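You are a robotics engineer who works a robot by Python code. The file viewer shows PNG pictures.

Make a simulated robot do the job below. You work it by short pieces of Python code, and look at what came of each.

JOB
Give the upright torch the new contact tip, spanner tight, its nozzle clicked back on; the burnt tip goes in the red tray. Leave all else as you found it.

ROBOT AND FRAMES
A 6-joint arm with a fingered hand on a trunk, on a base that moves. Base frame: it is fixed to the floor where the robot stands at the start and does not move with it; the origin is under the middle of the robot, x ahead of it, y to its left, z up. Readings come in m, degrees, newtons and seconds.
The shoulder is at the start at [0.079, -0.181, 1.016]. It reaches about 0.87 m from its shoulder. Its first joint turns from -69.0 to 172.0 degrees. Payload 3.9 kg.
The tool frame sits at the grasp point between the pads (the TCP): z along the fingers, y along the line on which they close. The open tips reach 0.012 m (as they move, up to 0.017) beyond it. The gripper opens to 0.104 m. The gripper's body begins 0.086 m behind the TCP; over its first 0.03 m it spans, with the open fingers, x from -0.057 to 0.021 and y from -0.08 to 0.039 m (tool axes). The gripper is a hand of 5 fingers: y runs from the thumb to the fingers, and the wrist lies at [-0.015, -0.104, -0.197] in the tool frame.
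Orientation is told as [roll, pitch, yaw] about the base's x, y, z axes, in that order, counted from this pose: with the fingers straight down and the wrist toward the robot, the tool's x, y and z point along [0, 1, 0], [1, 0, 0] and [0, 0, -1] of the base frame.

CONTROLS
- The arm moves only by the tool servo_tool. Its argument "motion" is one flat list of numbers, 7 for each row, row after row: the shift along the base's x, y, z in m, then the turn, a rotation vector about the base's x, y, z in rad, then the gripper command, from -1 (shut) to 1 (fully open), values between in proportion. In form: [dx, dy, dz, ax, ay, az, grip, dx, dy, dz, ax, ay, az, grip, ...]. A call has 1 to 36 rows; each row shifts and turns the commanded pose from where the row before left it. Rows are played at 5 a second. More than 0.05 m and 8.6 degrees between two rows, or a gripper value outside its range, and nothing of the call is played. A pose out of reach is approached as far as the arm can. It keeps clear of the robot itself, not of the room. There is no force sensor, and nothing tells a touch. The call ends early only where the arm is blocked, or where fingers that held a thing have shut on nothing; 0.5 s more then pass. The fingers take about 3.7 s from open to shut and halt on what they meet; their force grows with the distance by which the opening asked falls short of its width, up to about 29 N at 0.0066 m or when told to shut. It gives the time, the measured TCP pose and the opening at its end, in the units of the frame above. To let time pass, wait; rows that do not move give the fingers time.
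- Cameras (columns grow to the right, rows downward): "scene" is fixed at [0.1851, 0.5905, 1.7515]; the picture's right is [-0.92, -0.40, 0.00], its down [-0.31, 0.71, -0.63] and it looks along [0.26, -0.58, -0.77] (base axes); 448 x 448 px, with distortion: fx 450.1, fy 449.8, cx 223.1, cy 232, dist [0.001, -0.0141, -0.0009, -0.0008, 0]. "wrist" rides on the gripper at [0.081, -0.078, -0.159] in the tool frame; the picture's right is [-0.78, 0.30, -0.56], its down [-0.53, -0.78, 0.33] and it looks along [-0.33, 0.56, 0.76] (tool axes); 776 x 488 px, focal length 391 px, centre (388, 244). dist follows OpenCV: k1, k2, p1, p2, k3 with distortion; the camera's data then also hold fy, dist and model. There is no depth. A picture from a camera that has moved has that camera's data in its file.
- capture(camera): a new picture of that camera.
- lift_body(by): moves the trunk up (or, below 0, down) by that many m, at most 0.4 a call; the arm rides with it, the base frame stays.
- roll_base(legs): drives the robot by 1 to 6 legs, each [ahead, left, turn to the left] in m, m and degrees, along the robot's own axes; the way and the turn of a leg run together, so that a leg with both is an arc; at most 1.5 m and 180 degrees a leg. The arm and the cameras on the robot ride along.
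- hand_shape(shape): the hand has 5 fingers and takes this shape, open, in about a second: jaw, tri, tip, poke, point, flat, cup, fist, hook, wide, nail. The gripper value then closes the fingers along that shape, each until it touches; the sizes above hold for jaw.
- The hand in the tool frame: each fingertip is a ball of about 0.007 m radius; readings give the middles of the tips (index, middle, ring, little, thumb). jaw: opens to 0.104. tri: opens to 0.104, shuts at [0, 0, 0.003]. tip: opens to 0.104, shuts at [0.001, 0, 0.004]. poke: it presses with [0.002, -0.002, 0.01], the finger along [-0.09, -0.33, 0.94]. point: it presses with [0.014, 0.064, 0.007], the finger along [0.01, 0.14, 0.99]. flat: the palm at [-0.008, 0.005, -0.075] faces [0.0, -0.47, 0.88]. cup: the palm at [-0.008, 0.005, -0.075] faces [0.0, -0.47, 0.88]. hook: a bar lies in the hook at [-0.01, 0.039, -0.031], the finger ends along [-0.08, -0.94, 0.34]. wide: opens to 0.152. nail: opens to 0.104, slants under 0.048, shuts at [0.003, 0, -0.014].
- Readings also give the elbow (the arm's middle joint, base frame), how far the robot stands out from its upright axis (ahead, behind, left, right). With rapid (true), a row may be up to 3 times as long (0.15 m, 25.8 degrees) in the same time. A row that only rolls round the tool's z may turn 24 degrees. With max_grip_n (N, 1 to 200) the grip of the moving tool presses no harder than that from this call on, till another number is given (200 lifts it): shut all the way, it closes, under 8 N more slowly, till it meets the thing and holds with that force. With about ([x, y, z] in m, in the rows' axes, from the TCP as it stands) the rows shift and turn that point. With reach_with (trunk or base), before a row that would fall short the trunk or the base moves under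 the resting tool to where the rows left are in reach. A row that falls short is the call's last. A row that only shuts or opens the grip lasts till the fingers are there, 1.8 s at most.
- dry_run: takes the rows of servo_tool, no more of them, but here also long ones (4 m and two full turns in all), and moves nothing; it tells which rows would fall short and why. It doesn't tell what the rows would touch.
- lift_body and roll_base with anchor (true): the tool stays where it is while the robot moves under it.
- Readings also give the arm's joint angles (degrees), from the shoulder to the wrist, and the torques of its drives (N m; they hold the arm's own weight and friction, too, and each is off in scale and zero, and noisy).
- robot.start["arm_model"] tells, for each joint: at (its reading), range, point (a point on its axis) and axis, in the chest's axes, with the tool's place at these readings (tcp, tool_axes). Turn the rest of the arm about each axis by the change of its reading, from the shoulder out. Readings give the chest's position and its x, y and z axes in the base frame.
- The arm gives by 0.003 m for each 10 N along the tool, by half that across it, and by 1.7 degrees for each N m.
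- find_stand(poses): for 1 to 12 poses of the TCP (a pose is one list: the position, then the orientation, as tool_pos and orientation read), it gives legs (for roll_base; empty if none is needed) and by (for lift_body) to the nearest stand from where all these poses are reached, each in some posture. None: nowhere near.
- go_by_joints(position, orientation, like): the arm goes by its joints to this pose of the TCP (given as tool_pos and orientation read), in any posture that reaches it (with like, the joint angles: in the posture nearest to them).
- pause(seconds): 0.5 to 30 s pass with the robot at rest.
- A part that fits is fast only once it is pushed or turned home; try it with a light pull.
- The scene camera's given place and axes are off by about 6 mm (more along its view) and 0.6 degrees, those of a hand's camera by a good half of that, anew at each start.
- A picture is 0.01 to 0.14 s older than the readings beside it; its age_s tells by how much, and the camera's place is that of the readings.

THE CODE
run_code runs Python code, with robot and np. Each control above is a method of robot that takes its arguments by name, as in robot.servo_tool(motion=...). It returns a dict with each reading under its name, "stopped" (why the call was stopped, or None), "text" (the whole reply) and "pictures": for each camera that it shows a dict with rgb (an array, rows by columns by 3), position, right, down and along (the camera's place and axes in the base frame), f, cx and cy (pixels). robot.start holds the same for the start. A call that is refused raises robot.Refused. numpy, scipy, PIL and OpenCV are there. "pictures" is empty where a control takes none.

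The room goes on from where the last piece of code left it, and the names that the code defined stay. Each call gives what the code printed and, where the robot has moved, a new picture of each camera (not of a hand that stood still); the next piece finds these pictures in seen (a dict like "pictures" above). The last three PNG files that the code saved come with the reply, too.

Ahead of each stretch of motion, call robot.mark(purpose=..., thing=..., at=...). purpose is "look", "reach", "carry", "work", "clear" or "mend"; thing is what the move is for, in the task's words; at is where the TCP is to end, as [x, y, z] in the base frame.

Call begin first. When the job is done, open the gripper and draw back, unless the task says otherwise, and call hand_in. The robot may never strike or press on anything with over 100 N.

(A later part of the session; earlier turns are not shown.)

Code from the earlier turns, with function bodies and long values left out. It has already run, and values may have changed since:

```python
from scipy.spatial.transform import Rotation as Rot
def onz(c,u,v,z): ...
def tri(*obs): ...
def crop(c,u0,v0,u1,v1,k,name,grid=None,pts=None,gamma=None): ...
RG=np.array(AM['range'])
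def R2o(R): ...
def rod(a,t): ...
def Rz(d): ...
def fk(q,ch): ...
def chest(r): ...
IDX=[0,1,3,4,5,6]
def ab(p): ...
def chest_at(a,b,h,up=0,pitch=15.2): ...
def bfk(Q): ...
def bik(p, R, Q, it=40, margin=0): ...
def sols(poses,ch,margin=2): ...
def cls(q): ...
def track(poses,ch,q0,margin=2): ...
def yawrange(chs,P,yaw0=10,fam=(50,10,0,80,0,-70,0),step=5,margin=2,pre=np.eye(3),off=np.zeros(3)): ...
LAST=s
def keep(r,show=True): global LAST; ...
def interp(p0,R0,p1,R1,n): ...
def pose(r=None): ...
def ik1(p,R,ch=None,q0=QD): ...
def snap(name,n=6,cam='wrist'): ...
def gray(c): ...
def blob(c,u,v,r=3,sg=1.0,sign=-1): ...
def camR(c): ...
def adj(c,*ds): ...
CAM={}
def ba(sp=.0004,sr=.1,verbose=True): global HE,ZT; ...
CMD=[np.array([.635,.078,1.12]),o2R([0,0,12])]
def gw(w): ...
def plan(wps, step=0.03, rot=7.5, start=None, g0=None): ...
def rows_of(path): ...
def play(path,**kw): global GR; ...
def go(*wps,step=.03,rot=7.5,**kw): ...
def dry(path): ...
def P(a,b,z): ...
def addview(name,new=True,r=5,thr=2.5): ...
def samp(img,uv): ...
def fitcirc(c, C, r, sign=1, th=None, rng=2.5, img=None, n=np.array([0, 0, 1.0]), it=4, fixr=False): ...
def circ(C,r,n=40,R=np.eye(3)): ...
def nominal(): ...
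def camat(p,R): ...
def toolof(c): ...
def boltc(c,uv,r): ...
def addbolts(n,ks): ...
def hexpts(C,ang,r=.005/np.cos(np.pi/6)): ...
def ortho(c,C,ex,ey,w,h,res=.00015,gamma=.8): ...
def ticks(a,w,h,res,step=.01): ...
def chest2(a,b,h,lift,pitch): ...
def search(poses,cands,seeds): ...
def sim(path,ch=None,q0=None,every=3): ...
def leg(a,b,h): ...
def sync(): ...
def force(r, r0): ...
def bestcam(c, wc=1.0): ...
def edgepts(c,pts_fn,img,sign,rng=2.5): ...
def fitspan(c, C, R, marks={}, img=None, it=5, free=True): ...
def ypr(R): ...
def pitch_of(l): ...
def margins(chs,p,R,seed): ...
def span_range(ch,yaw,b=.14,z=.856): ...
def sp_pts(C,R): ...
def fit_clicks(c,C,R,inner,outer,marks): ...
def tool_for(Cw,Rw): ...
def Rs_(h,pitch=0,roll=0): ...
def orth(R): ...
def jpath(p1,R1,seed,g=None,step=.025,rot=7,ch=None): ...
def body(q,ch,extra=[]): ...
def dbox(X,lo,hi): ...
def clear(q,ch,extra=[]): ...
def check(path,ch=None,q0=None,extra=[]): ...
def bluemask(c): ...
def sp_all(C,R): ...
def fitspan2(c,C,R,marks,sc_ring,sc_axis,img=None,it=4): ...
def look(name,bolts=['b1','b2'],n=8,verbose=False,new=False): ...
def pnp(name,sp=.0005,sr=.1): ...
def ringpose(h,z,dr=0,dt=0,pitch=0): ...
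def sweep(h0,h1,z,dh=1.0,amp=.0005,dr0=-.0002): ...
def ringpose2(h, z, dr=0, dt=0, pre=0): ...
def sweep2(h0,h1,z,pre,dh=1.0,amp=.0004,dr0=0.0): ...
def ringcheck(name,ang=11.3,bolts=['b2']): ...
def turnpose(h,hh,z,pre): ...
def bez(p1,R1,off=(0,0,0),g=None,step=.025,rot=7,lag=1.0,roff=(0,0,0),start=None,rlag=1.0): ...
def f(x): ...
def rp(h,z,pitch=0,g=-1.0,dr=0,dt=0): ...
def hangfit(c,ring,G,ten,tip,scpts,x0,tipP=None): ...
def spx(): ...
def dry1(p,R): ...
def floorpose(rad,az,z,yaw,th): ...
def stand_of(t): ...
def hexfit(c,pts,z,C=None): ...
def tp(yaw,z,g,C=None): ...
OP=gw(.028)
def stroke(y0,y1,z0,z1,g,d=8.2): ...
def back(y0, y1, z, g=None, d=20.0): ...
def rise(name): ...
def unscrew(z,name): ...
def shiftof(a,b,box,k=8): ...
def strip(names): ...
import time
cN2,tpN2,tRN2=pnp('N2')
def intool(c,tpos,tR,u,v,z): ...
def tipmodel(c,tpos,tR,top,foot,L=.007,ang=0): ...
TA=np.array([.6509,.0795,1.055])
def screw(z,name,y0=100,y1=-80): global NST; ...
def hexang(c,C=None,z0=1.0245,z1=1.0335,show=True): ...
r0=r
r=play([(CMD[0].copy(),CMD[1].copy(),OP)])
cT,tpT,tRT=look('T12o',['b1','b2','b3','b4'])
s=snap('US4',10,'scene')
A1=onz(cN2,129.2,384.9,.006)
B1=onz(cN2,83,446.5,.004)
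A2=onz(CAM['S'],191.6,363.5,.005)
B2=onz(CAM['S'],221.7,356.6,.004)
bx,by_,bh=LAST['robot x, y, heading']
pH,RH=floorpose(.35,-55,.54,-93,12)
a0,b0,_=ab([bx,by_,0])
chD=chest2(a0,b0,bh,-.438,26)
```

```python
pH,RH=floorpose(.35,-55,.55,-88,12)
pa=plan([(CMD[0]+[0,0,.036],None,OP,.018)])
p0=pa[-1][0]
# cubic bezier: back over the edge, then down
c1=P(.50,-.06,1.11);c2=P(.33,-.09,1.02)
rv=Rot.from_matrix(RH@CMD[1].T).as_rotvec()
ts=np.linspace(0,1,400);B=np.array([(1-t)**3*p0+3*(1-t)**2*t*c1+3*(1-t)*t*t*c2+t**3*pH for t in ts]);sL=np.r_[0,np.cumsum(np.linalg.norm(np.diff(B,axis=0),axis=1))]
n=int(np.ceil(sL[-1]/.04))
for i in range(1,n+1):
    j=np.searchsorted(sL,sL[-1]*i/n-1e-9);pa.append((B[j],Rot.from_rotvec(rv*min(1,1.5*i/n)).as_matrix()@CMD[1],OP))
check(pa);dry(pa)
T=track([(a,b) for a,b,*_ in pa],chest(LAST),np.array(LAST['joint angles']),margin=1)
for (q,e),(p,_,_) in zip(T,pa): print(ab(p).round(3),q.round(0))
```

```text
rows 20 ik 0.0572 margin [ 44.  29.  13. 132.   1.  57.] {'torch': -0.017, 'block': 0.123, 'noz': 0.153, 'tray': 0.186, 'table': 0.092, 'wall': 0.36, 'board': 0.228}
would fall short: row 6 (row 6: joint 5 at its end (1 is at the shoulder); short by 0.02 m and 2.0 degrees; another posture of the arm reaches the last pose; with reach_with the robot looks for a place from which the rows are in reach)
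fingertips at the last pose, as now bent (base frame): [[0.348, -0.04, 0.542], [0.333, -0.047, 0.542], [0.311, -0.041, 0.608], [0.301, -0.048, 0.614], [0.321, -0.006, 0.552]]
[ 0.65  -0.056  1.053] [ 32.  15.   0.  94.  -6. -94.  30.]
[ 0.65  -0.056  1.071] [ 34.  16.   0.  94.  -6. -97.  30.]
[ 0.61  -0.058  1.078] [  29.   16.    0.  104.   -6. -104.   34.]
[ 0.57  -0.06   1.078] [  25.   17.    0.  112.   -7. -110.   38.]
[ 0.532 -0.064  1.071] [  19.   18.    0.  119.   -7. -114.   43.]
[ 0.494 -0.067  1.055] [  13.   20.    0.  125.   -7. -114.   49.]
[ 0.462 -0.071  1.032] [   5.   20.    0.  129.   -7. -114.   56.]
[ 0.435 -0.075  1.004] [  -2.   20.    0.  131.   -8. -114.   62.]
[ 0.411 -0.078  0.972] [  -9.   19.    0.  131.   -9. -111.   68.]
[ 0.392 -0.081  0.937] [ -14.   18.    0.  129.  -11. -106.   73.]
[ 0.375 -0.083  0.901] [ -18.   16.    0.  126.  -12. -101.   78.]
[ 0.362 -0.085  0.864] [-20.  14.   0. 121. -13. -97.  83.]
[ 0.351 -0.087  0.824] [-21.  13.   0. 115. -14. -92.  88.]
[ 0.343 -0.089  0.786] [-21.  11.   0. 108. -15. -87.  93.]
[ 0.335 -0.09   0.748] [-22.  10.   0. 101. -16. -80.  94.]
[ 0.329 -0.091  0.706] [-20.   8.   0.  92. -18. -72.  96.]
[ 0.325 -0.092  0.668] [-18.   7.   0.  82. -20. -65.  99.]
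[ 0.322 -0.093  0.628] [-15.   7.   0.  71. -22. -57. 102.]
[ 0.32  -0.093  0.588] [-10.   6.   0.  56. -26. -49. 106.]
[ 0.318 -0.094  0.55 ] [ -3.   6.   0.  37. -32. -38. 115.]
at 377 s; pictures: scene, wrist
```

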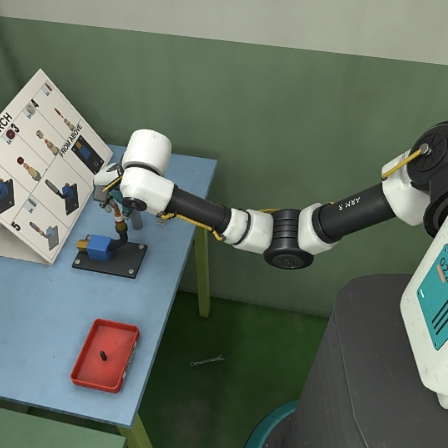

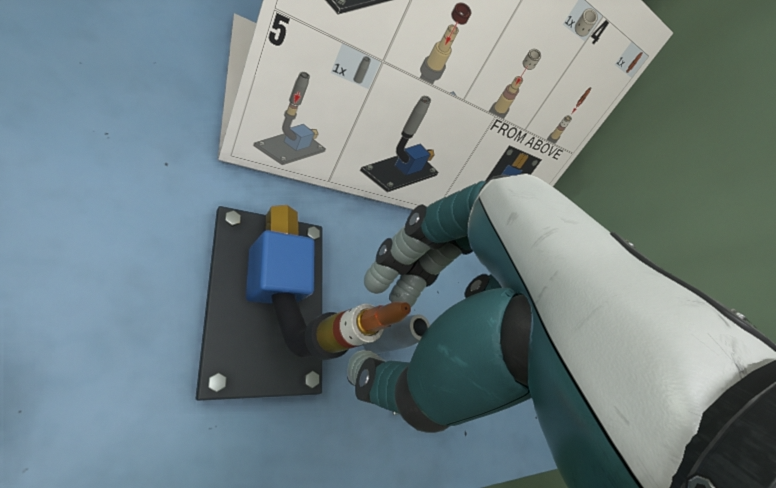

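```python
pa=plan([(CMD[0]+[0,0,.036],None,OP,.018)])
for i in range(1,n+1):
    j=np.searchsorted(sL,sL[-1]*i/n-1e-9);t=i/n;b=np.sin(np.pi*min(1,t/.75))
    pa.append((B[j],rod([0,1,0],np.radians(-22*b))@Rot.from_rotvec(rv*min(1,1.2*t)).as_matrix()@CMD[1],OP))
check(pa);dry(pa)
```

```text
rows 20 ik 0.0003 margin [ 34.  29.   8. 132.  16.  57.] {'torch': -0.017, 'block': 0.123, 'noz': 0.153, 'tray': 0.186, 'table': 0.092, 'wall': 0.36, 'board': 0.228}
every row is in reach
fingertips at the last pose, as now bent (base frame): [[0.348, -0.04, 0.542], [0.333, -0.047, 0.542], [0.311, -0.041, 0.608], [0.301, -0.048, 0.614], [0.321, -0.006, 0.552]]
at 377 s; pictures: scene, wrist
```

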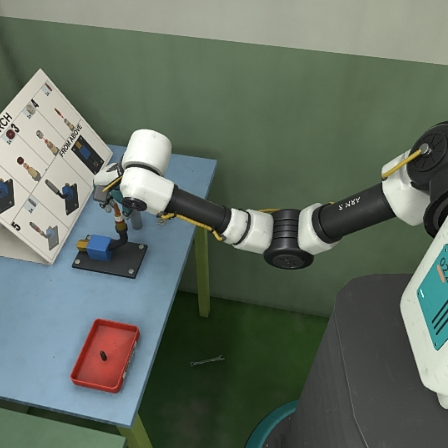

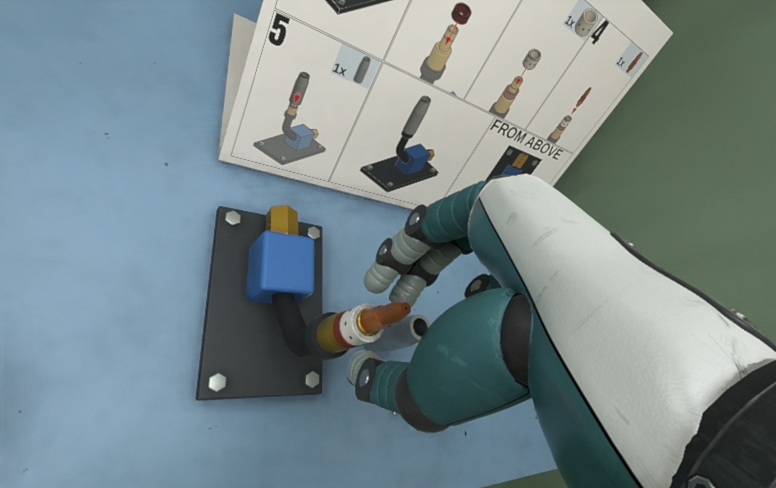

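```python
robot.mark(purpose='mend',thing='spanner that fell to the floor',at=[.537,-.096,0.0])
r=play(pa)
r=keep(robot.hand_shape(shape='nail'));GR=1.
r=keep(robot.lift_body(by=-.4));print(r['text'])
sync()
```

```text
stopped: None | t 382.4 pos [0.3298, -0.0269, 0.5492] ori [0.3, 12.0, -63.6] w 0.0269 q [-3.7, 5.4, 0.0, 39.7, -32.2, -39.3, 113.9]
   off cmd mm [-1.1 -1.3 -0.8] deg [ 0.13 -0.26  0.24]
stopped: None | t 383.3 pos [0.3303, -0.0249, 0.5517] ori [0.2, 12.0, -63.6] w 0.0956 q [-3.8, 5.4, 0.0, 40.0, -32.0, -39.6, 113.7]
stopped: None | t 388.9 pos [0.3315, -0.0251, 0.1519] ori [-0.1, 12.1, -63.7] w 0.0986 q [-2.3, 6.9, 0.0, 70.9, -26.9, -46.0, 110.3]
time: 388.9
tool_pos: [0.3315, -0.0251, 0.1519]
orientation: [-0.1, 12.1, -63.7]
width: 0.0986
shape: nail
fingertips: [[0.0003, 0.0576, 0.0022], [-0.0086, -0.0043, -0.0464], [-0.0252, -0.0067, -0.0556], [-0.0368, -0.0078, -0.0629], [-0.0003, -0.0589, 0.0025]]
joint angles: [-2.3, 6.9, 0.0, 70.9, -26.9, -46.0, 110.3]
joint torques: [-1.74, 2.6, -0.04, 3.77, -0.9, -0.07, 0.06]
elbow: [0.075, -0.0001, 0.5871]
trunk travel left (down, up): [-0.038, 0.42]
robot x, y, heading: [-0.0096, 0.2021, 24.1]
stands out: [0.329, 0.307, 0.292, 0.413]
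chest position: [0.073, 0.2384, 0.9068]
chest axes: [[0.8198, 0.3659, -0.4406], [-0.4065, 0.9136, 0.0024], [0.4034, 0.1772, 0.8977]]
at 389 s; pictures: scene, wrist
```

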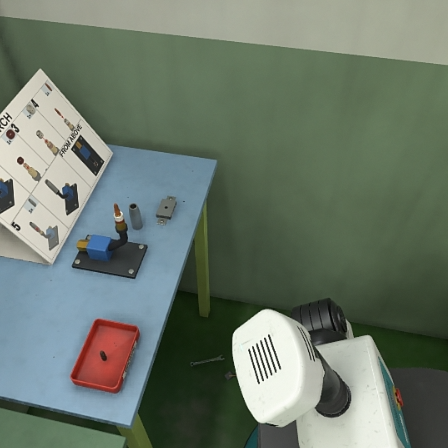

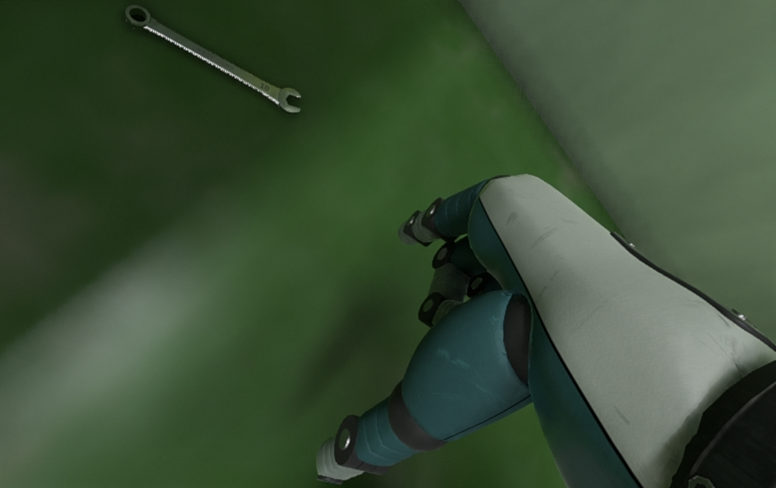

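```python
r=keep(robot.lift_body(by=-.038));print(r['text'])
sync()
cF=snap('F1',6);sF=snap('FS1',6,'scene')
crop(sF,170,260,448,448,4,'a.png',grid=20)
ch=chest(LAST);p,R,Pj=fk(np.array(LAST['joint angles']),ch);print(p,Pj.round(3))
```

```text
stopped: None | t 390.0 pos [0.3319, -0.0248, 0.1135] ori [0.3, 12.2, -63.5] w 0.0986 q [-1.6, 7.3, 0.0, 75.5, -26.5, -46.3, 110.6]
time: 390.0
tool_pos: [0.3319, -0.0248, 0.1135]
orientation: [0.3, 12.2, -63.5]
width: 0.0986
shape: nail
fingertips: [[0.0003, 0.0576, 0.0022], [-0.0086, -0.0043, -0.0464], [-0.0252, -0.0067, -0.0556], [-0.0368, -0.0078, -0.0629], [-0.0003, -0.0589, 0.0025]]
joint angles: [-1.6, 7.3, 0.0, 75.5, -26.5, -46.3, 110.6]
joint torques: [-2.61, 2.62, -0.1, 3.85, -0.93, -0.06, 0.05]
elbow: [0.0741, -0.0036, 0.5461]
trunk travel left (down, up): [0.0, 0.457]
robot x, y, heading: [-0.0096, 0.2021, 24.1]
stands out: [0.364, 0.307, 0.292, 0.413]
chest position: [0.0916, 0.246, 0.8591]
chest axes: [[0.7834, 0.3498, -0.5138], [-0.4065, 0.9137, 0.0023], [0.4702, 0.207, 0.8579]]
[ 0.3337 -0.0242  0.1159] [[ 0.167  0.161  0.84 ]
 [ 0.195  0.098  0.84 ]
 [ 0.152  0.065  0.757]
 [ 0.075 -0.002  0.547]
 [ 0.118  0.009  0.456]
 [ 0.292  0.023  0.33 ]
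 [ 0.303  0.003  0.281]]
at 390 s; pictures: scene, wrist, a.png
```

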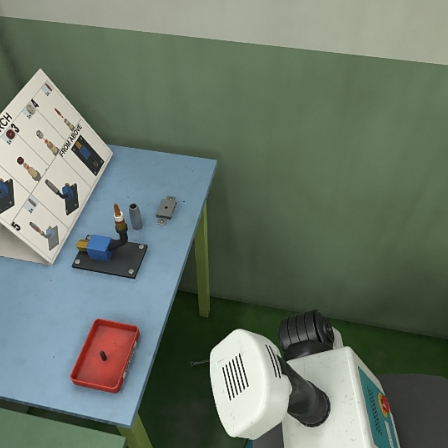

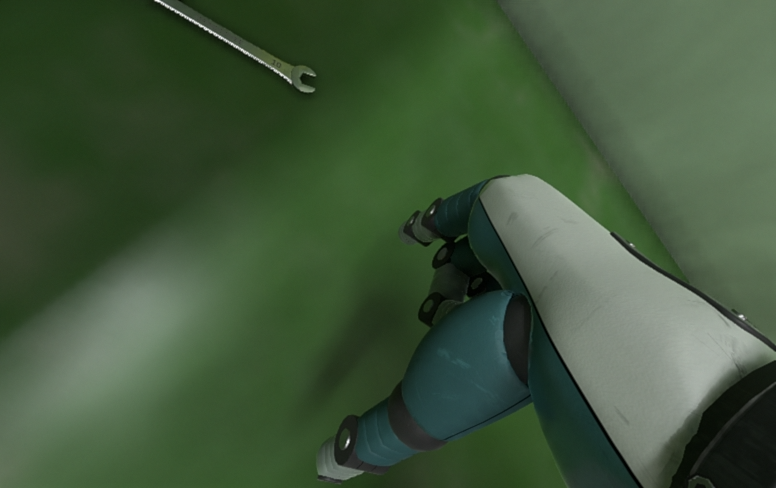

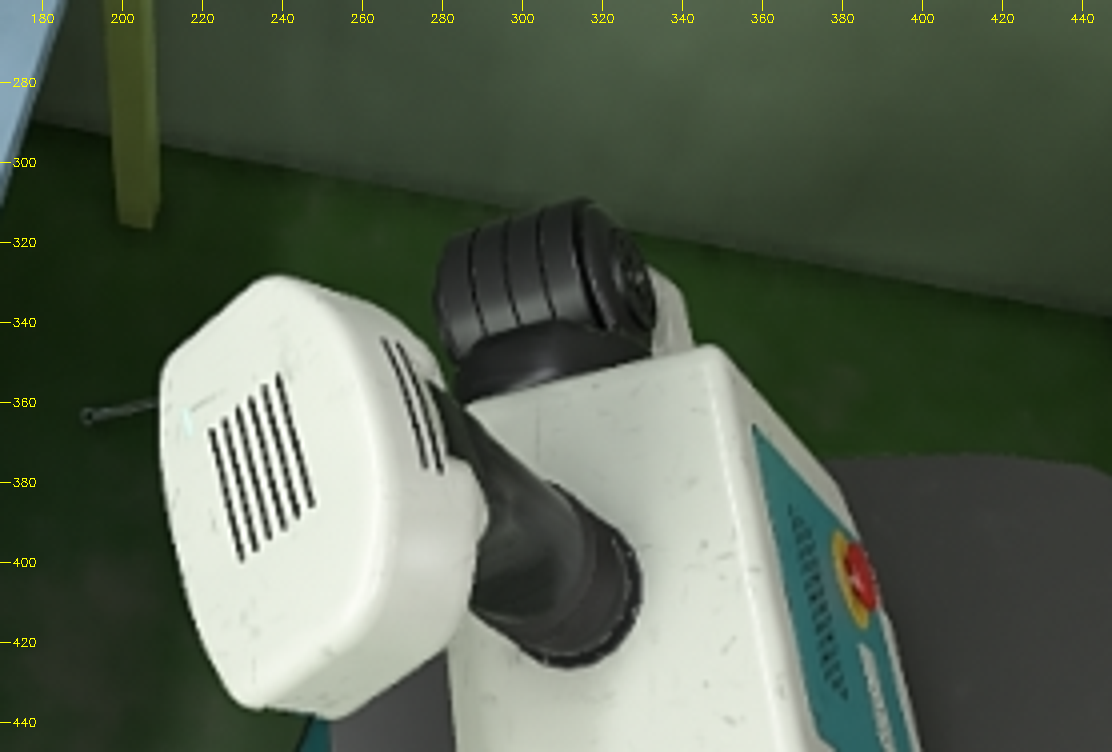

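```python
def dryf(rad,az,z,yaw,th):
    pa=[(*floorpose(rad,az,zz,yaw,th),GR) for zz in (.08,.03,z)]
    return robot.dry_run(motion=rows_of(pa))['text'].split('\n')[0][:150]
for rad in (.30,.32,.34,.36):
    for th in (0,8,16):
        print(rad,th,ik1(*floorpose(rad,-52,-.006,-88,th),q0=[10,10,0,40,-60,-20,120]),dryf(rad,-52,-.006,-88,th))
```

```text
0.3 0 (array([ 29.1,   5.4,   0. ,   3. , -95.6, -32.5, 171. ]), np.float64(0.4815)) would fall short: row 1, 2, 3 (row 1: the arm would meet the robot's body; short by 0.037 m and 12.0 degrees; no clear posture reaches the last pose f
0.3 8 (array([ 27.8,   5.5,   0. ,   3. , -93.5, -23.4, 171. ]), np.float64(0.1886)) would fall short: row 1, 2, 3 (row 1: the arm would meet the robot's body; short by 0.051 m and 4.0 degrees; no clear posture reaches the last pose fr
0.3 16 (array([ 22.1,   3.6,   0. ,  14.8, -73.1, -18.2, 160.7]), np.float64(0.0001)) would fall short: row 1, 2, 3 (row 1: the arm would meet the robot's body; short by 0.074 m and 4.0 degrees; no clear posture reaches the last pose fr
0.32 0 (array([ 30.6,   6.6,   0. ,   3. , -95. , -31.5, 171. ]), np.float64(0.5487)) would fall short: row 1, 2, 3 (row 1: the arm would meet the robot's body; short by 0.035 m and 12.0 degrees; no clear posture reaches the last pose f
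0.32 8 (array([ 30.2,   7. ,   0. ,   3. , -94.7, -22.1, 171. ]), np.float64(0.214)) would fall short: row 1, 2, 3 (row 1: the arm would meet the robot's body; short by 0.039 m and 4.0 degrees; no clear posture reaches the last pose fr
0.32 16 (array([ 25.1,   5.2,   0. ,  10.7, -74.9, -16.4, 162.7]), np.float64(0.0003)) would fall short: row 1, 2, 3 (row 1: the arm would meet the robot's body; short by 0.058 m and 4.0 degrees; no clear posture reaches the last pose fr
0.34 0 (array([ 32.1,   8. ,   0. ,   3. , -94.8, -30.1, 171. ]), np.float64(0.5631)) would fall short: row 1, 2, 3 (row 1: the arm would meet the robot's body; short by 0.041 m and 12.0 degrees; no clear posture reaches the last pose f
0.34 8 (array([ 32.1,   8.3,   0. ,   3. , -94.7, -20.9, 171. ]), np.float64(0.2472)) would fall short: row 1, 2, 3 (row 1: the arm would meet the robot's body; short by 0.034 m and 4.0 degrees; another posture of the arm reaches the la
0.34 16 (array([ 30.1,   7.7,   0. ,   3. , -86.8, -13.3, 171. ]), np.float64(0.0662)) would fall short: row 1, 2, 3 (row 1: the arm would meet the robot's body; short by 0.048 m and 4.0 degrees; another posture of the arm reaches the la
0.36 0 (array([ 33.9,   9.4,   0. ,   3. , -94.8, -28.3, 171. ]), np.float64(0.5332)) would fall short: row 1, 2, 3 (row 1: the arm would meet the robot's body; short by 0.052 m and 11.0 degrees; no clear posture reaches the last pose f
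0.36 8 (array([ 33.9,   9.6,   0. ,   3. , -94.4, -19.6, 171. ]), np.float64(0.2832)) would fall short: row 1, 2, 3 (row 1: the arm would meet the robot's body; short by 0.038 m and 4.0 degrees; no clear posture reaches the last pose fr
0.36 16 (array([ 32.7,   9.2,   0. ,   3. , -89.2, -11.9, 171. ]), np.float64(0.1685)) would fall short: row 1, 2, 3 (row 1: the arm would meet the robot's body; short by 0.041 m and 4.0 degrees; another posture of the arm reaches the la
at 390 s; pictures: scene, wrist
```

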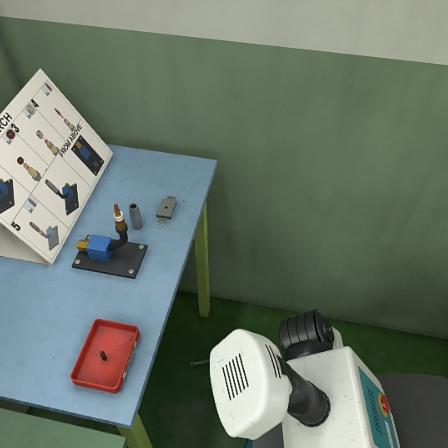

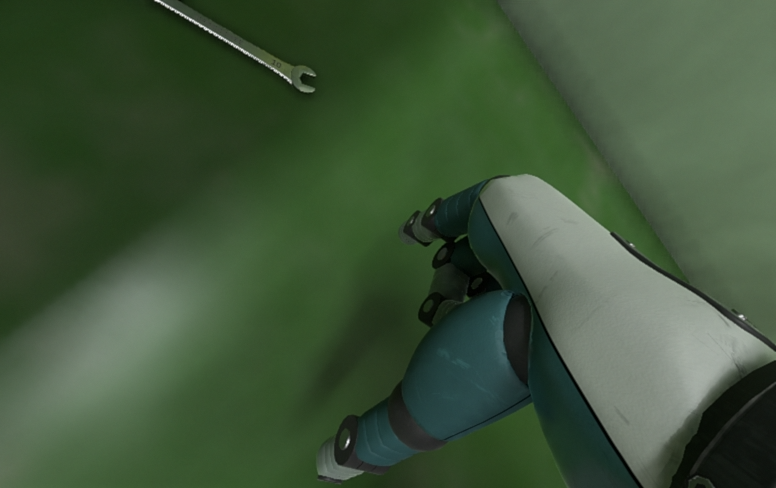

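```python
def dryf(rad,az,z,yaw,th,zs=(.11,.07,.03)):
    pa=[(*floorpose(rad,az,zz,yaw,th),GR) for zz in (*zs,z)]
    return robot.dry_run(motion=rows_of(pa))['text'].split('\n')[0].replace('would fall short: ','').replace("the arm would meet the robot's body",'BODY')[:190]
for az in (-56,-62,-70):
    for rad in (.32,.34,.36):
        th=24
        print(az,rad,th,ik1(*floorpose(rad,az,-.004,-88,th),q0=[10,10,0,40,-60,-20,120]),dryf(rad,az,-.004,-88,th))
```

```text
-56 0.32 24 (array([ 19.6,   3.7,   0. ,  22.6, -40.9, -14.3, 128.7]), np.float64(0.0)) row 1, 2, 3, 4 (row 1: BODY; short by 0.07 m and 12.0 degrees; no clear posture reaches the last pose from here; with reach_with the robot looks for a place from which the rows are in reach)
-56 0.34 24 (array([ 22.3,   5. ,   0. ,  19.4, -37.7, -13.2, 125.6]), np.float64(0.0)) row 1, 2, 3, 4 (row 1: BODY; short by 0.048 m and 11.0 degrees; no clear posture reaches the last pose from here; with reach_with the robot looks for a place from which the rows are in reach
-56 0.36 24 (array([ 26.4,   6.6,   0. ,  12.7, -39.6, -10.1, 127.6]), np.float64(0.0001)) row 2, 3, 4 (row 2: BODY; short by 0.014 m and 0.0 degrees; no clear posture reaches the last pose from here; with reach_with the robot looks for a place from which the rows are in reach)
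-62 0.32 24 (array([ 17.9,   6. ,   0. ,  19.1, -50.9,  -9.1, 139.8]), np.float64(0.0)) row 1, 2, 3, 4 (row 1: BODY; short by 0.062 m and 10.0 degrees; no clear posture reaches the last pose from here; with reach_with the robot looks for a place from which the rows are in reach
-62 0.34 24 (array([ 20.9,   7.8,   0. ,  14.1, -53.8,  -6.5, 142.9]), np.float64(0.0001)) row 2, 3, 4 (row 2: BODY; short by 0.008 m and 0.0 degrees; another posture of the arm reaches the last pose; with reach_with the robot looks for a place from which the rows are in reach)
-62 0.36 24 (array([ 24.1,  12.1,   0. ,   7.1, -83.9,  -1. , 171. ]), np.float64(0.0423)) row 3, 4 (row 3: BODY; short by 0.04 m and 0.0 degrees; another posture of the arm reaches the last pose; with reach_with the robot looks for a place from which the rows are in reach)
-70 0.32 24 (array([ 14.4,  11.2,   0. ,  16.1, -88.6,  -2.3, 171. ]), np.float64(0.1554)) row 1, 2, 3, 4 (row 1: BODY; short by 0.015 m and 2.0 degrees; no clear posture reaches the last pose from here; with reach_with the robot looks for a place from which the rows are in reach)
-70 0.34 24 (array([ 15.8,  12.5,   0. ,  14.5, -85.7,  -1. , 171. ]), np.float64(0.108)) row 2, 3, 4 (row 2: BODY; short by 0.008 m and 0.0 degrees; no clear posture reaches the last pose from here; with reach_with the robot looks for a place from which the rows are in reach)
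-70 0.36 24 (array([ 18.2,   9.5,   0. ,  16.6, -28.7,  -5.6, 118.6]), np.float64(0.0409)) row 3, 4 (row 3: BODY; short by 0.04 m and 0.0 degrees; no clear posture reaches the last pose from here; with reach_with the robot looks for a place from which the rows are in reach)
at 390 s; pictures: scene, wrist
```

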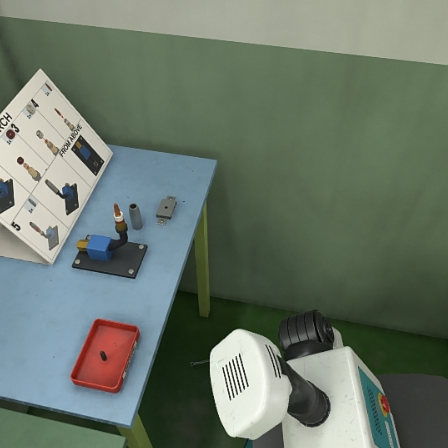

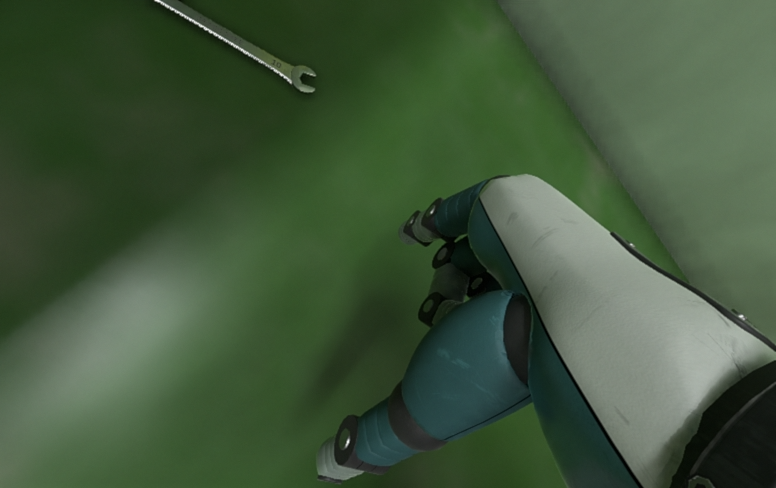

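```python
r=play([(CMD[0].copy(),CMD[1].copy(),gw(.022))]*2)
print(r['fingertips'])
for az in (-50,-56,-62,-70):
    for rad in (.34,.36,.375,.39):
        th=24
        print(az,rad,th,ik1(*floorpose(rad,az,-.004,-88,th),q0=[10,10,0,40,-60,-20,120]),dryf(rad,az,-.004,-88,th)[:140])
```

```text
stopped: None | t 392.3 pos [0.3317, -0.0244, 0.1127] ori [0.2, 12.2, -63.5] w 0.0232 q [-1.5, 7.2, 0.0, 75.2, -26.5, -46.3, 110.7]
   off cmd mm [-0.2  0.4 -0.8] deg [-0.04  0.09  0.02]
[[0.0034, 0.0182, -0.0142], [-0.0086, -0.0043, -0.0464], [-0.0252, -0.0067, -0.0556], [-0.0368, -0.0078, -0.0629], [0.0025, -0.0201, -0.0142]]
-50 0.34 24 (array([ 24.7,   2.9,   0. ,  20.2, -37. , -16.8, 124.1]), np.float64(0.0)) row 1, 2, 3, 4 (row 1: BODY; short by 0.072 m and 12.0 degrees; no clear posture reaches the last pose from here; with reach_with the robot 
-50 0.36 24 (array([ 28.6,   4.3,   0. ,  14.3, -37.1, -14.4, 124.3]), np.float64(0.0)) row 1, 2, 3, 4 (row 1: BODY; short by 0.06 m and 11.0 degrees; no clear posture reaches the last pose from here; with reach_with the robot l
-50 0.375 24 (array([ 34.6,   6.8,   0. ,   3. , -57.8,  -7.3, 145.1]), np.float64(0.0911)) row 1, 2, 3, 4 (row 1: BODY; short by 0.055 m and 11.0 degrees; another posture of the arm reaches the last pose; with reach_with the robot 
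-50 0.39 24 (array([ 36.3,   7.3,   0. ,   3. , -52.1,  -7.3, 139.2]), np.float64(0.1363)) row 2, 3, 4 (row 2: BODY; short by 0.029 m and 0.0 degrees; no clear posture reaches the last pose from here; with reach_with the robot look
-56 0.34 24 (array([ 22.3,   5. ,   0. ,  19.5, -37.5, -13.2, 125.5]), np.float64(0.0)) row 1, 2, 3, 4 (row 1: BODY; short by 0.049 m and 11.0 degrees; no clear posture reaches the last pose from here; with reach_with the robot 
-56 0.36 24 (array([ 26.3,   6.5,   0. ,  12.9, -39.1, -10.2, 127.2]), np.float64(0.0001)) row 2, 3, 4 (row 2: BODY; short by 0.014 m and 0.0 degrees; no clear posture reaches the last pose from here; with reach_with the robot look
-56 0.375 24 (array([ 31. ,  11.3,   0. ,   3. , -83.5,  -1.7, 171. ]), np.float64(0.0989)) row 3, 4 (row 3: BODY; short by 0.027 m and 0.0 degrees; another posture of the arm reaches the last pose; with reach_with the robot looks f
-56 0.39 24 (array([ 33.8,   9.2,   0. ,   3. , -49.5,  -3.1, 137.1]), np.float64(0.019)) row 4 (row 4: BODY; short by 0.026 m and 0.0 degrees; no clear posture reaches the last pose from here; with reach_with the robot looks for 
-62 0.34 24 (array([ 20.9,   7.8,   0. ,  14.3, -53.1,  -6.6, 142.2]), np.float64(0.0004)) row 2, 3, 4 (row 2: BODY; short by 0.008 m and 0.0 degrees; another posture of the arm reaches the last pose; with reach_with the robot look
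-62 0.36 24 (array([ 24.1,  12.1,   0. ,   7.2, -83.9,  -1. , 171. ]), np.float64(0.0414)) row 3, 4 (row 3: BODY; short by 0.04 m and 0.0 degrees; another posture of the arm reaches the last pose; with reach_with the robot looks fo
-62 0.375 24 (array([ 25.7,   9.9,   0. ,   8.4, -45.5,  -4.3, 134.3]), np.float64(0.0164)) row 3, 4 (row 3: BODY; short by 0.029 m and 0.0 degrees; no clear posture reaches the last pose from here; with reach_with the robot looks f
-62 0.39 24 (array([ 26.8,   9.5,   0. ,  12.5, -15.3,  -8.5, 103.6]), np.float64(0.0706)) row 4 (row 4: BODY; short by 0.026 m and 0.0 degrees; no clear posture reaches the last pose from here; with reach_with the robot looks for 
-70 0.34 24 (array([ 15.8,  12.5,   0. ,  14.5, -85.7,  -1. , 171. ]), np.float64(0.1076)) row 2, 3, 4 (row 2: BODY; short by 0.008 m and 0.0 degrees; no clear posture reaches the last pose from here; with reach_with the robot look
-70 0.36 24 (array([ 20.6,  11. ,   0. ,   6.6, -57.1,   2.1, 147.2]), np.float64(0.0446)) row 3, 4 (row 3: BODY; short by 0.04 m and 0.0 degrees; no clear posture reaches the last pose from here; with reach_with the robot looks fo
-70 0.375 24 (array([37.8, 10. ,  0. ,  3. , -5. , 11.5, 91.6]), np.float64(0.0636)) row 3, 4 (row 3: BODY; short by 0.03 m and 0.0 degrees; no clear posture reaches the last pose from here; with reach_with the robot looks fo
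-70 0.39 24 (array([ 13. ,  11.2,   0. ,  35.8,   9.1, -17.7,  82.3]), np.float64(0.0637)) row 4 (row 4: BODY; short by 0.024 m and 0.0 degrees; no clear posture reaches the last pose from here; with reach_with the robot looks for
at 392 s; pictures: scene, wrist
```

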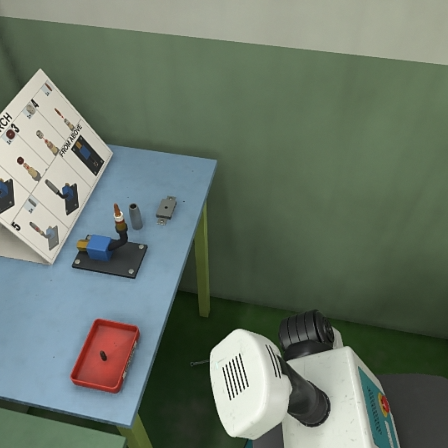

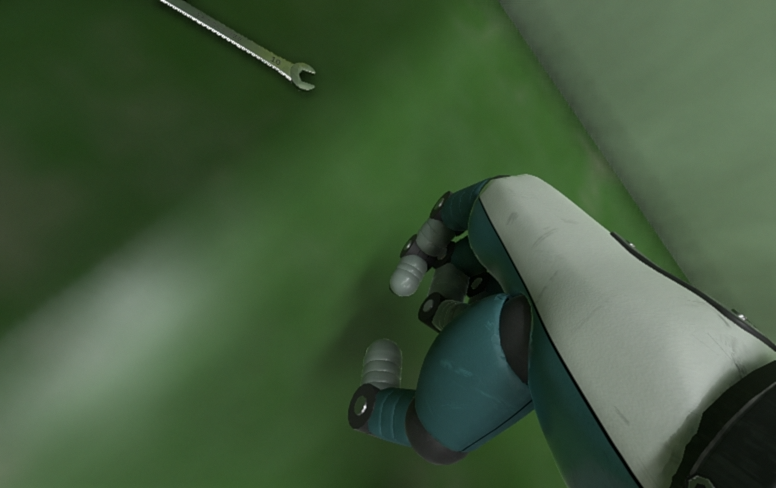

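```python
def orc(rad,az,z,yaw,th):
    t=robot.dry_run(motion=rows_of([(*floorpose(rad,az,z,yaw,th),GR)]))['text'].split('\n')[0]
    return 'OK' if 'every row' in t else ('alt' if 'another posture' in t else '-')
t0=time.time()
for yaw in (-55,-75,-95):
  for th in (10,13,16):
    print(yaw,th,[[orc(rad,az,-.0067,yaw,th) for rad in (.325,.34,.355)] for az in (-46,-53,-60)])
print(time.time()-t0)
```

```text
-55 10 [['-', 'alt', 'alt'], ['-', 'alt', 'alt'], ['-', 'alt', 'alt']]
-55 13 [['-', 'alt', 'alt'], ['-', 'alt', 'alt'], ['-', 'alt', 'alt']]
-55 16 [['-', 'alt', 'alt'], ['-', 'alt', 'alt'], ['-', 'alt', 'alt']]
-75 10 [['-', 'alt', 'alt'], ['-', 'alt', 'alt'], ['-', 'alt', 'alt']]
-75 13 [['-', 'alt', 'alt'], ['-', 'alt', 'alt'], ['-', 'alt', 'alt']]
-75 16 [['-', 'alt', 'alt'], ['-', 'alt', 'alt'], ['alt', 'alt', 'alt']]
-95 10 [['-', 'alt', '-'], ['-', 'alt', '-'], ['-', 'alt', '-']]
-95 13 [['-', 'alt', 'alt'], ['-', 'alt', 'alt'], ['-', 'alt', 'alt']]
-95 16 [['-', 'alt', 'alt'], ['-', 'alt', 'alt'], ['-', 'alt', 'alt']]
21.699021816253662
at 392 s; pictures: scene, wrist
```

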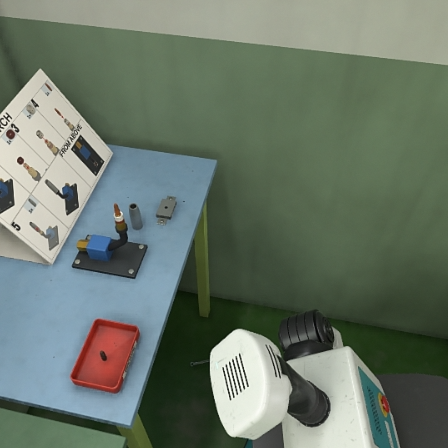

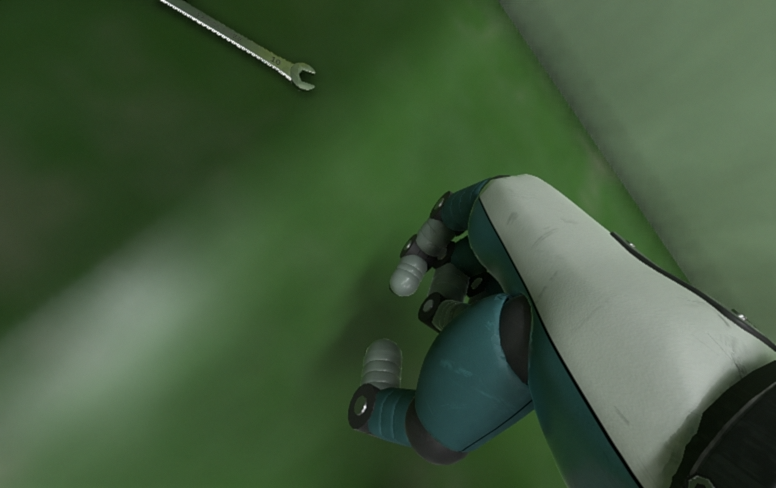

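```python
def housing(q,ch=None):
    ch=ch or chest(LAST);p,R,Pj=fk(np.array(q,float),ch);a,b,Pp,A=bfk(np.array(q,float)[None]);ax6=ch[1]@A[0,4]
    w=p+R@[-.015,-.104,-.197];h=Pj[5]
    f=lambda x:(round(float(np.hypot(x[0]-bx,x[1]-by_)),3),round(float(np.degrees(np.arctan2(x[1]-by_,x[0]-bx))-bh)),round(float(x[2]),3))
    return dict(w=f(w),P5=f(h),h=f(h-.0617*ax6),P4=f(Pj[4]),el=f(Pj[3]))
print(housing(LAST['joint angles']))
print(robot.start['arm_model'])
for yaw in (-55,-75,-95):
    for q0 in ([25,5,0,10,-90,-20,150],[25,5,0,10,90,20,-20]):
        q,e=ik1(*floorpose(.34,-53,-.002,yaw,16),q0=q0);print(yaw,q,e,housing(q))
```

```text
{'w': (0.35, -55, 0.329), 'P5': (0.35, -55, 0.329), 'h': (0.294, -53, 0.305), 'P4': (0.23, -81, 0.456), 'el': (0.221, -92, 0.547)}
{'at': [84.93, 125.96, 0.0, 116.15, 134.93, -105.59, 21.63], 'range': [[-66.0, 170.0], [-23.0, 147.0], [0.0, 0.0], [2.0, 144.0], [-164.0, 164.0], [-115.0, 115.0], [-172.0, 172.0]], 'point': [[0.0394, -0.1079, 0.0014], [0.0393, -0.1776, 0.0016], [-0.0188, -0.2579, 0.007], [-0.1519, -0.4451, 0.0494], [-0.1337, -0.4319, 0.1484], [-0.0503, -0.4152, 0.346], [-0.0069, -0.4154, 0.3123]], 'axis': [[-0.001, -1.0, 0.0035], [-0.0882, -0.0034, -0.9961], [0.0, 0.0, 0.0], [-0.8057, 0.5882, 0.0694], [0.3373, 0.3594, 0.8701], [0.2243, -0.9283, 0.2965], [0.79, -0.005, -0.6131]], 'slides': [False, False, False, False, False, False, False], 'tcp': [0.1021, -0.4014, 0.1829], 'tool_axes': [[0.0018, 1.0, -0.0058], [0.9651, -0.0003, 0.2619], [0.2619, -0.0061, -0.9651]]}
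-55 [  24.8   11.4    0.    14.1 -120.6   -7.2  171. ] 0.1153 {'w': (0.34, -53, 0.216), 'P5': (0.34, -53, 0.217), 'h': (0.341, -63, 0.216), 'P4': (0.292, -65, 0.416), 'el': (0.282, -60, 0.514)}
-55 [47.   5.   0.   3.  51.5 15.4  2.3] 0.6486 {'w': (0.398, -43, 0.223), 'P5': (0.397, -43, 0.224), 'h': (0.409, -35, 0.236), 'P4': (0.345, -39, 0.43), 'el': (0.337, -38, 0.531)}
-75 [ 25.1   8.1   0.   11.8 -86.5 -12.2 162. ] 0.0001 {'w': (0.34, -53, 0.216), 'P5': (0.339, -53, 0.216), 'h': (0.305, -62, 0.209), 'P4': (0.269, -63, 0.412), 'el': (0.266, -58, 0.511)}
-75 [ 47.7   8.    0.    3.   85.   12.4 -12.5] 0.6021 {'w': (0.394, -44, 0.222), 'P5': (0.394, -44, 0.222), 'h': (0.434, -38, 0.242), 'P4': (0.362, -41, 0.434), 'el': (0.35, -40, 0.535)}
-95 [ 25.1   5.5   0.   13.5 -58.4 -18.1 152.7] 0.0001 {'w': (0.34, -53, 0.216), 'P5': (0.34, -53, 0.216), 'h': (0.284, -58, 0.206), 'P4': (0.253, -61, 0.409), 'el': (0.254, -56, 0.509)}
-95 [ 47.3  11.    0.    3.  117.1  11.7 -25.8] 0.6133 {'w': (0.396, -44, 0.222), 'P5': (0.395, -44, 0.223), 'h': (0.451, -42, 0.246), 'P4': (0.374, -44, 0.437), 'el': (0.359, -42, 0.537)}
at 392 s; pictures: none, as the robot has not moved
```

```python
from scipy.optimize import minimize
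chF=chest(LAST)
def geo(q6):
    q=np.insert(q6,2,0.);a,b,Pp,A=bfk(q[None]);cp,cR=chF
    p=cp+cR@a[0];R=cR@b[0];w=cp+cR@Pp[0,-2] if Pp.shape[1]==6 else cp+cR@Pp[0,5];h=w-.0617*(cR@A[0,4])
    return p,R,w,h
def lowest(yaw,th,q0,rh=.338,rw=.338):
    Rt=floorpose(.3,0,0,yaw,th)[1]
    def f(x): p,R,w,h=geo(x*50);return (p+R@[.003,-.001,-.0142])[2]*100
    def ce(x): p,R,w,h=geo(x*50);return Rot.from_matrix(R@Rt.T).as_rotvec()
    def ci(x): p,R,w,h=geo(x*50);return 10*np.array([np.hypot(w[0]-bx,w[1]-by_)-rw,np.hypot(h[0]-bx,h[1]-by_)-rh])
    o=minimize(f,np.array(q0)/50,method='SLSQP',bounds=[((a+.5)/50,(b-.5)/50) for a,b in RG[IDX]],constraints=[dict(type='eq',fun=ce),dict(type='ineq',fun=ci)],options=dict(maxiter=100))
    q=np.insert(o.x*50,2,0.);return o.success,round(o.fun*10-7,1),q.round(1),housing(q)
for yaw in (-55,-80,-105):
    for th in (6,12):
        for q0 in ([25,10,5,-120,-7,165],[30,12,5,100,20,-30],[30,12,5,150,20,-70],[30,12,5,-150,10,-100]):
            s=lowest(yaw,th,q0);print(yaw,th,s[:3],s[3]['w'],s[3]['h'])
```

```text
-55 6 (True, np.float64(17.3), array([  31.6,    8.5,    0. ,    8.6, -116.7,  -18.8,  171.5])) (0.352, -44, 0.217) (0.338, -54, 0.212)
-55 6 (True, np.float64(0.4), array([ 32.1,   8.8,   0. ,  20.3, 101.5,  16.8, -48.4])) (0.338, -52, 0.2) (0.382, -46, 0.224)
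-55 6 (True, np.float64(0.4), array([ 32.1,   8.8,   0. ,  20.3, 101.5,  16.8, -48.4])) (0.338, -52, 0.2) (0.382, -46, 0.224)
-55 6 (True, np.float64(12.0), array([  31.7,   11.7,    0. ,    2.5, -135.7,  -19.8, -168. ])) (0.338, -52, 0.212) (0.351, -62, 0.218)
-55 12 (True, np.float64(9.0), array([  31.5,    8.9,    0. ,    7.9, -116.4,  -13. ,  171.5])) (0.352, -45, 0.216) (0.338, -55, 0.213)
-55 12 (True, np.float64(-6.1), array([ 32.6,  10.5,   0. ,  17.4, 114.9,  11. , -60.6])) (0.338, -53, 0.201) (0.389, -49, 0.224)
-55 12 (True, np.float64(-6.1), array([ 32.6,  10.5,   0. ,  17.4, 114.9,  11. , -60.6])) (0.338, -53, 0.201) (0.389, -49, 0.224)
-55 12 (True, np.float64(4.2), array([  31.7,   12.3,    0. ,    2.9, -141.7,  -13.3, -162.2])) (0.338, -52, 0.211) (0.357, -62, 0.22)
-80 6 (True, np.float64(19.3), array([ 31.7,  10. ,   0. ,   4. , -92.1, -20.5, 171.5])) (0.371, -51, 0.219) (0.338, -59, 0.214)
-80 6 (True, np.float64(2.2), array([ 32.6,  10.7,   0. ,  18. , 124.1,  24.1, -47.4])) (0.338, -52, 0.202) (0.393, -49, 0.225)
-80 6 (True, np.float64(2.2), array([ 32.6,  10.7,   0. ,  18. , 124.1,  24.1, -47.4])) (0.338, -52, 0.202) (0.393, -49, 0.225)
-80 6 (True, np.float64(14.6), array([  25.7,   13. ,    0. ,    2.5, -112.6,  -19.2, -165.3])) (0.338, -62, 0.214) (0.338, -72, 0.223)
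-80 12 (True, np.float64(11.4), array([ 31.7,  10.2,   0. ,   3.2, -91.8, -14.3, 171.5])) (0.371, -51, 0.219) (0.338, -60, 0.215)
-80 12 (True, np.float64(-4.0), array([ 33.1,  11.4,   0. ,  16.1, 135.5,  18.9, -57.7])) (0.338, -51, 0.203) (0.395, -50, 0.225)
-80 12 (True, np.float64(-4.0), array([ 33.1,  11.4,   0. ,  16.1, 135.5,  18.9, -57.7])) (0.338, -51, 0.203) (0.395, -50, 0.225)
-80 12 (True, np.float64(6.1), array([  26.8,   12.6,    0. ,    2.5, -114.8,  -13.3, -163.7])) (0.338, -60, 0.213) (0.338, -70, 0.221)
-105 6 (True, np.float64(24.1), array([ 30.1,  11.2,   0. ,   2.5, -63.2, -21. , 167.2])) (0.388, -58, 0.224) (0.338, -64, 0.217)
-105 6 (True, np.float64(4.5), array([ 32.9,  11.6,   0. ,  16.1, 142.8,  31.4, -42. ])) (0.338, -50, 0.204) (0.396, -51, 0.226)
-105 6 (True, np.float64(4.5), array([ 32.9,  11.6,   0. ,  16.1, 142.8,  31.4, -42. ])) (0.338, -50, 0.204) (0.396, -51, 0.226)
-105 6 (True, np.float64(65.8), array([  21.3,   30.3,    0. ,    2.5, -163.5,    1.8,  -88.8])) (0.455, -80, 0.265) (0.504, -83, 0.297)
-105 12 (True, np.float64(17.2), array([ 26.9,  12.6,   0. ,   2.5, -66.2, -12.5, 171.5])) (0.382, -64, 0.224) (0.338, -70, 0.221)
-105 12 (True, np.float64(-2.0), array([ 33.1,  11.9,   0. ,  14.8, 151.1,  26.1, -49.1])) (0.338, -50, 0.205) (0.395, -52, 0.225)
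-105 12 (True, np.float64(-2.0), array([ 33.1,  11.9,   0. ,  14.8, 151.1,  26.1, -49.1])) (0.338, -50, 0.205) (0.395, -52, 0.225)
-105 12 (True, np.float64(32.3), array([  22.8,   24.5,    0. ,    2.5, -163.5,    1.4,  -89.6])) (0.399, -77, 0.239) (0.449, -80, 0.266)
at 392 s; pictures: none, as the robot has not moved
```

```python
pF,RF=floorpose(.352,-54,.07,-80,11)
qF,e=ik1(pF,RF,q0=[10,12,0,60,150,40,-70]);print(qF,e,housing(qF))
q0=np.array(LAST['joint angles'])
for t in np.linspace(0,1,9):
    q=q0+(qF-q0)*t;p,R,Pj=fk(q,chF);cam=p+R@[.081,-.078,-.159];print(q.round(0),p.round(3),round(np.hypot(p[0]-bx,p[1]-by_),3),'cam',round(np.hypot(cam[0]-bx,cam[1]-by_),3),round(cam[2],3),housing(q)['h'])
try:
    r=keep(robot.go_by_joints(position=[float(x) for x in pF],orientation=[float(x) for x in R2o(RF)],like=[float(x) for x in qF]));print(r['text']);CMD[0],CMD[1]=pF,RF
except robot.Refused as ex: print(ex)
```

```text
[  5.5  19.6   0.   68.4 163.   41.6 -81.8] 0.0914 {'w': (0.353, -55, 0.281), 'P5': (0.353, -55, 0.281), 'h': (0.406, -56, 0.311), 'P4': (0.322, -75, 0.458), 'el': (0.292, -83, 0.546)}
[ -2.   7.   0.  75. -26. -46. 111.] [ 0.332 -0.024  0.114] 0.41 cam 0.423 0.286 (0.294, -53, 0.305)
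[ -1.   9.   0.  74.  -3. -35.  87.] [0.323 0.02  0.094] 0.38 cam 0.413 0.279 (0.307, -53, 0.304)
[  0.  10.   0.  74.  21. -24.  63.] [0.335 0.055 0.092] 0.375 cam 0.403 0.285 (0.321, -54, 0.304)
[  1.  12.   0.  73.  45. -13.  39.] [0.362 0.072 0.1  ] 0.394 cam 0.394 0.293 (0.334, -54, 0.304)
[ 2. 13.  0. 72. 68. -2. 14.] [0.394 0.065 0.108] 0.426 cam 0.387 0.296 (0.348, -55, 0.304)
[  3.  15.   0.  71.  92.   9. -10.] [0.416 0.038 0.108] 0.457 cam 0.387 0.289 (0.362, -55, 0.305)
[  4.  16.   0.  70. 116.  20. -34.] [0.418 0.001 0.098] 0.473 cam 0.395 0.275 (0.377, -56, 0.306)
[  5.  18.   0.  69. 139.  31. -58.] [ 0.394 -0.027  0.083] 0.464 cam 0.408 0.256 (0.391, -56, 0.308)
[  6.  20.   0.  68. 163.  42. -82.] [ 0.349 -0.03   0.071] 0.427 cam 0.416 0.238 (0.406, -56, 0.311)
it found no way there; nothing moved
at 392 s; pictures: scene, wrist
```

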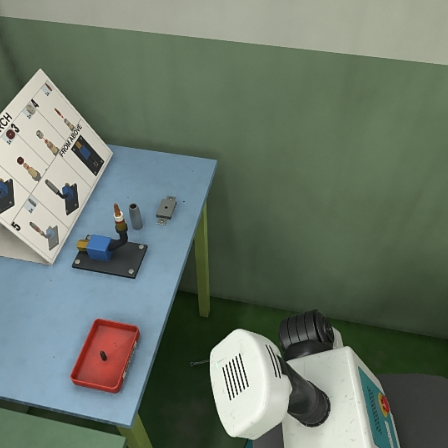

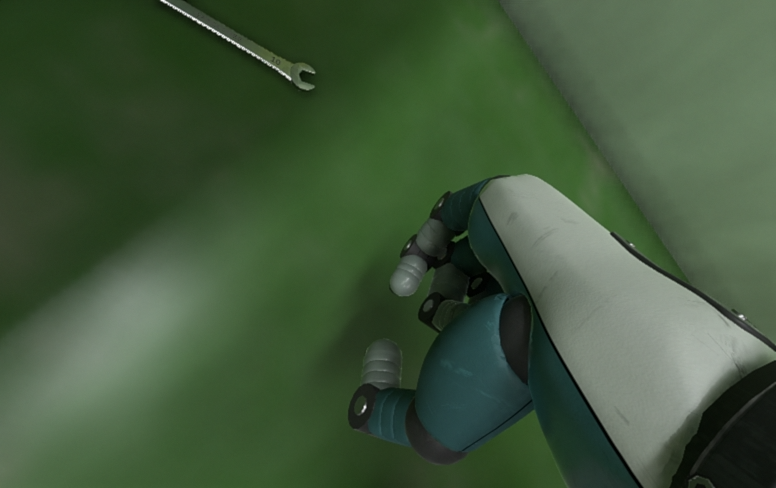

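```python
for yaw in (-70,-80):
  for az in (-46,-50):
    q=[10,12,0,60,150,40,-70]
    for z in (.07,.05,.03,.015,.005,0,-.004,-.007):
        q,e=ik1(*floorpose(.343,az,z,yaw,11),q0=q);print(yaw,az,z,q,e,housing(q)['h'],housing(q)['el'])
```

```text
-70 -46 0.07 [  8.6  15.    0.   69.9 162.8  41.9 -91.1] 0.0 (0.394, -49, 0.31) (0.27, -79, 0.533)
-70 -46 0.05 [ 12.1  13.8   0.   62.4 160.2  37.8 -89.6] 0.0 (0.394, -49, 0.29) (0.267, -75, 0.526)
-70 -46 0.03 [ 16.3  12.7   0.   53.6 156.7  33.3 -87. ] 0.0001 (0.395, -49, 0.27) (0.268, -70, 0.52)
-70 -46 0.015 [ 20.2  11.9   0.   45.6 152.7  29.5 -83.8] 0.0001 (0.396, -48, 0.255) (0.272, -65, 0.516)
-70 -46 0.005 [ 23.7  11.3   0.   38.8 148.7  26.5 -80.2] 0.0001 (0.397, -48, 0.245) (0.278, -61, 0.514)
-70 -46 0 [ 25.9  10.9   0.   34.5 145.7  24.8 -77.5] 0.0 (0.398, -47, 0.24) (0.282, -59, 0.514)
-70 -46 -0.004 [ 28.1  10.6   0.   30.3 142.3  23.2 -74.4] 0.0001 (0.398, -47, 0.236) (0.288, -57, 0.513)
-70 -46 -0.007 [ 30.5  10.2   0.   25.9 138.4  21.7 -70.7] 0.0001 (0.399, -46, 0.232) (0.293, -54, 0.514)
-70 -50 0.07 [  6.6  17.    0.   69.8 163.   39.8 -90.5] 0.0295 (0.395, -53, 0.311) (0.279, -81, 0.539)
-70 -50 0.05 [ 10.2  15.7   0.   62.3 161.8  35.8 -89.2] 0.0 (0.396, -53, 0.291) (0.275, -77, 0.531)
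-70 -50 0.03 [ 14.4  14.5   0.   53.5 158.2  31.3 -86.8] 0.0001 (0.396, -52, 0.27) (0.274, -73, 0.524)
-70 -50 0.015 [ 18.4  13.6   0.   45.5 154.2  27.5 -83.7] 0.0001 (0.397, -52, 0.255) (0.277, -68, 0.519)
-70 -50 0.005 [ 21.9  12.9   0.   38.8 150.   24.6 -80.2] 0.0001 (0.398, -51, 0.245) (0.282, -64, 0.517)
-70 -50 0 [ 24.1  12.5   0.   34.7 146.9  22.9 -77.6] 0.0 (0.398, -51, 0.24) (0.285, -62, 0.516)
-70 -50 -0.004 [ 26.3  12.1   0.   30.6 143.5  21.3 -74.5] 0.0001 (0.399, -50, 0.235) (0.289, -59, 0.515)
-70 -50 -0.007 [ 28.5  11.7   0.   26.5 139.5  19.9 -70.9] 0.0001 (0.398, -50, 0.232) (0.294, -57, 0.515)
-80 -46 0.07 [  8.6  15.    0.   69.8 163.   46.2 -82.4] 0.0036 (0.394, -50, 0.31) (0.27, -79, 0.533)
-80 -46 0.05 [ 12.1  13.8   0.   62.3 160.8  42.1 -81. ] 0.0 (0.394, -49, 0.29) (0.267, -75, 0.526)
-80 -46 0.03 [ 16.3  12.8   0.   53.4 157.6  37.5 -78.7] 0.0001 (0.395, -49, 0.27) (0.269, -70, 0.52)
-80 -46 0.015 [ 20.3  12.    0.   45.2 154.1  33.5 -75.9] 0.0001 (0.396, -49, 0.255) (0.273, -65, 0.516)
-80 -46 0.005 [ 23.8  11.4   0.   38.2 150.6  30.4 -72.8] 0.0001 (0.397, -48, 0.244) (0.279, -61, 0.514)
-80 -46 0 [ 26.1  11.    0.   33.8 148.   28.5 -70.5] 0.0 (0.398, -48, 0.239) (0.283, -59, 0.514)
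-80 -46 -0.004 [ 28.5  10.7   0.   29.2 145.   26.6 -67.7] 0.0001 (0.399, -47, 0.234) (0.289, -56, 0.514)
-80 -46 -0.007 [ 31.1  10.4   0.   24.3 141.4  24.8 -64.3] 0.0002 (0.4, -47, 0.231) (0.296, -54, 0.514)
-80 -50 0.07 [  6.6  17.    0.   69.7 163.   44.1 -81.8] 0.0389 (0.395, -53, 0.31) (0.279, -81, 0.539)
-80 -50 0.05 [ 10.2  15.7   0.   62.1 162.4  40.  -80.7] 0.0 (0.395, -53, 0.29) (0.275, -77, 0.531)
-80 -50 0.03 [ 14.5  14.5   0.   53.3 159.2  35.5 -78.6] 0.0001 (0.396, -52, 0.27) (0.275, -73, 0.524)
-80 -50 0.015 [ 18.5  13.6   0.   45.1 155.6  31.5 -75.9] 0.0001 (0.397, -52, 0.255) (0.277, -68, 0.519)
-80 -50 0.005 [ 22.   13.    0.   38.2 152.   28.4 -73. ] 0.0001 (0.398, -52, 0.244) (0.282, -64, 0.517)
-80 -50 0 [ 24.3  12.6   0.   33.9 149.4  26.5 -70.7] 0.0 (0.398, -51, 0.239) (0.286, -61, 0.516)
-80 -50 -0.004 [ 26.6  12.3   0.   29.5 146.3  24.7 -68. ] 0.0001 (0.399, -51, 0.235) (0.291, -59, 0.515)
-80 -50 -0.007 [ 29.1  11.9   0.   24.9 142.7  23.  -64.7] 0.0001 (0.399, -50, 0.231) (0.297, -56, 0.515)
at 392 s; pictures: none, as the robot has not moved
```

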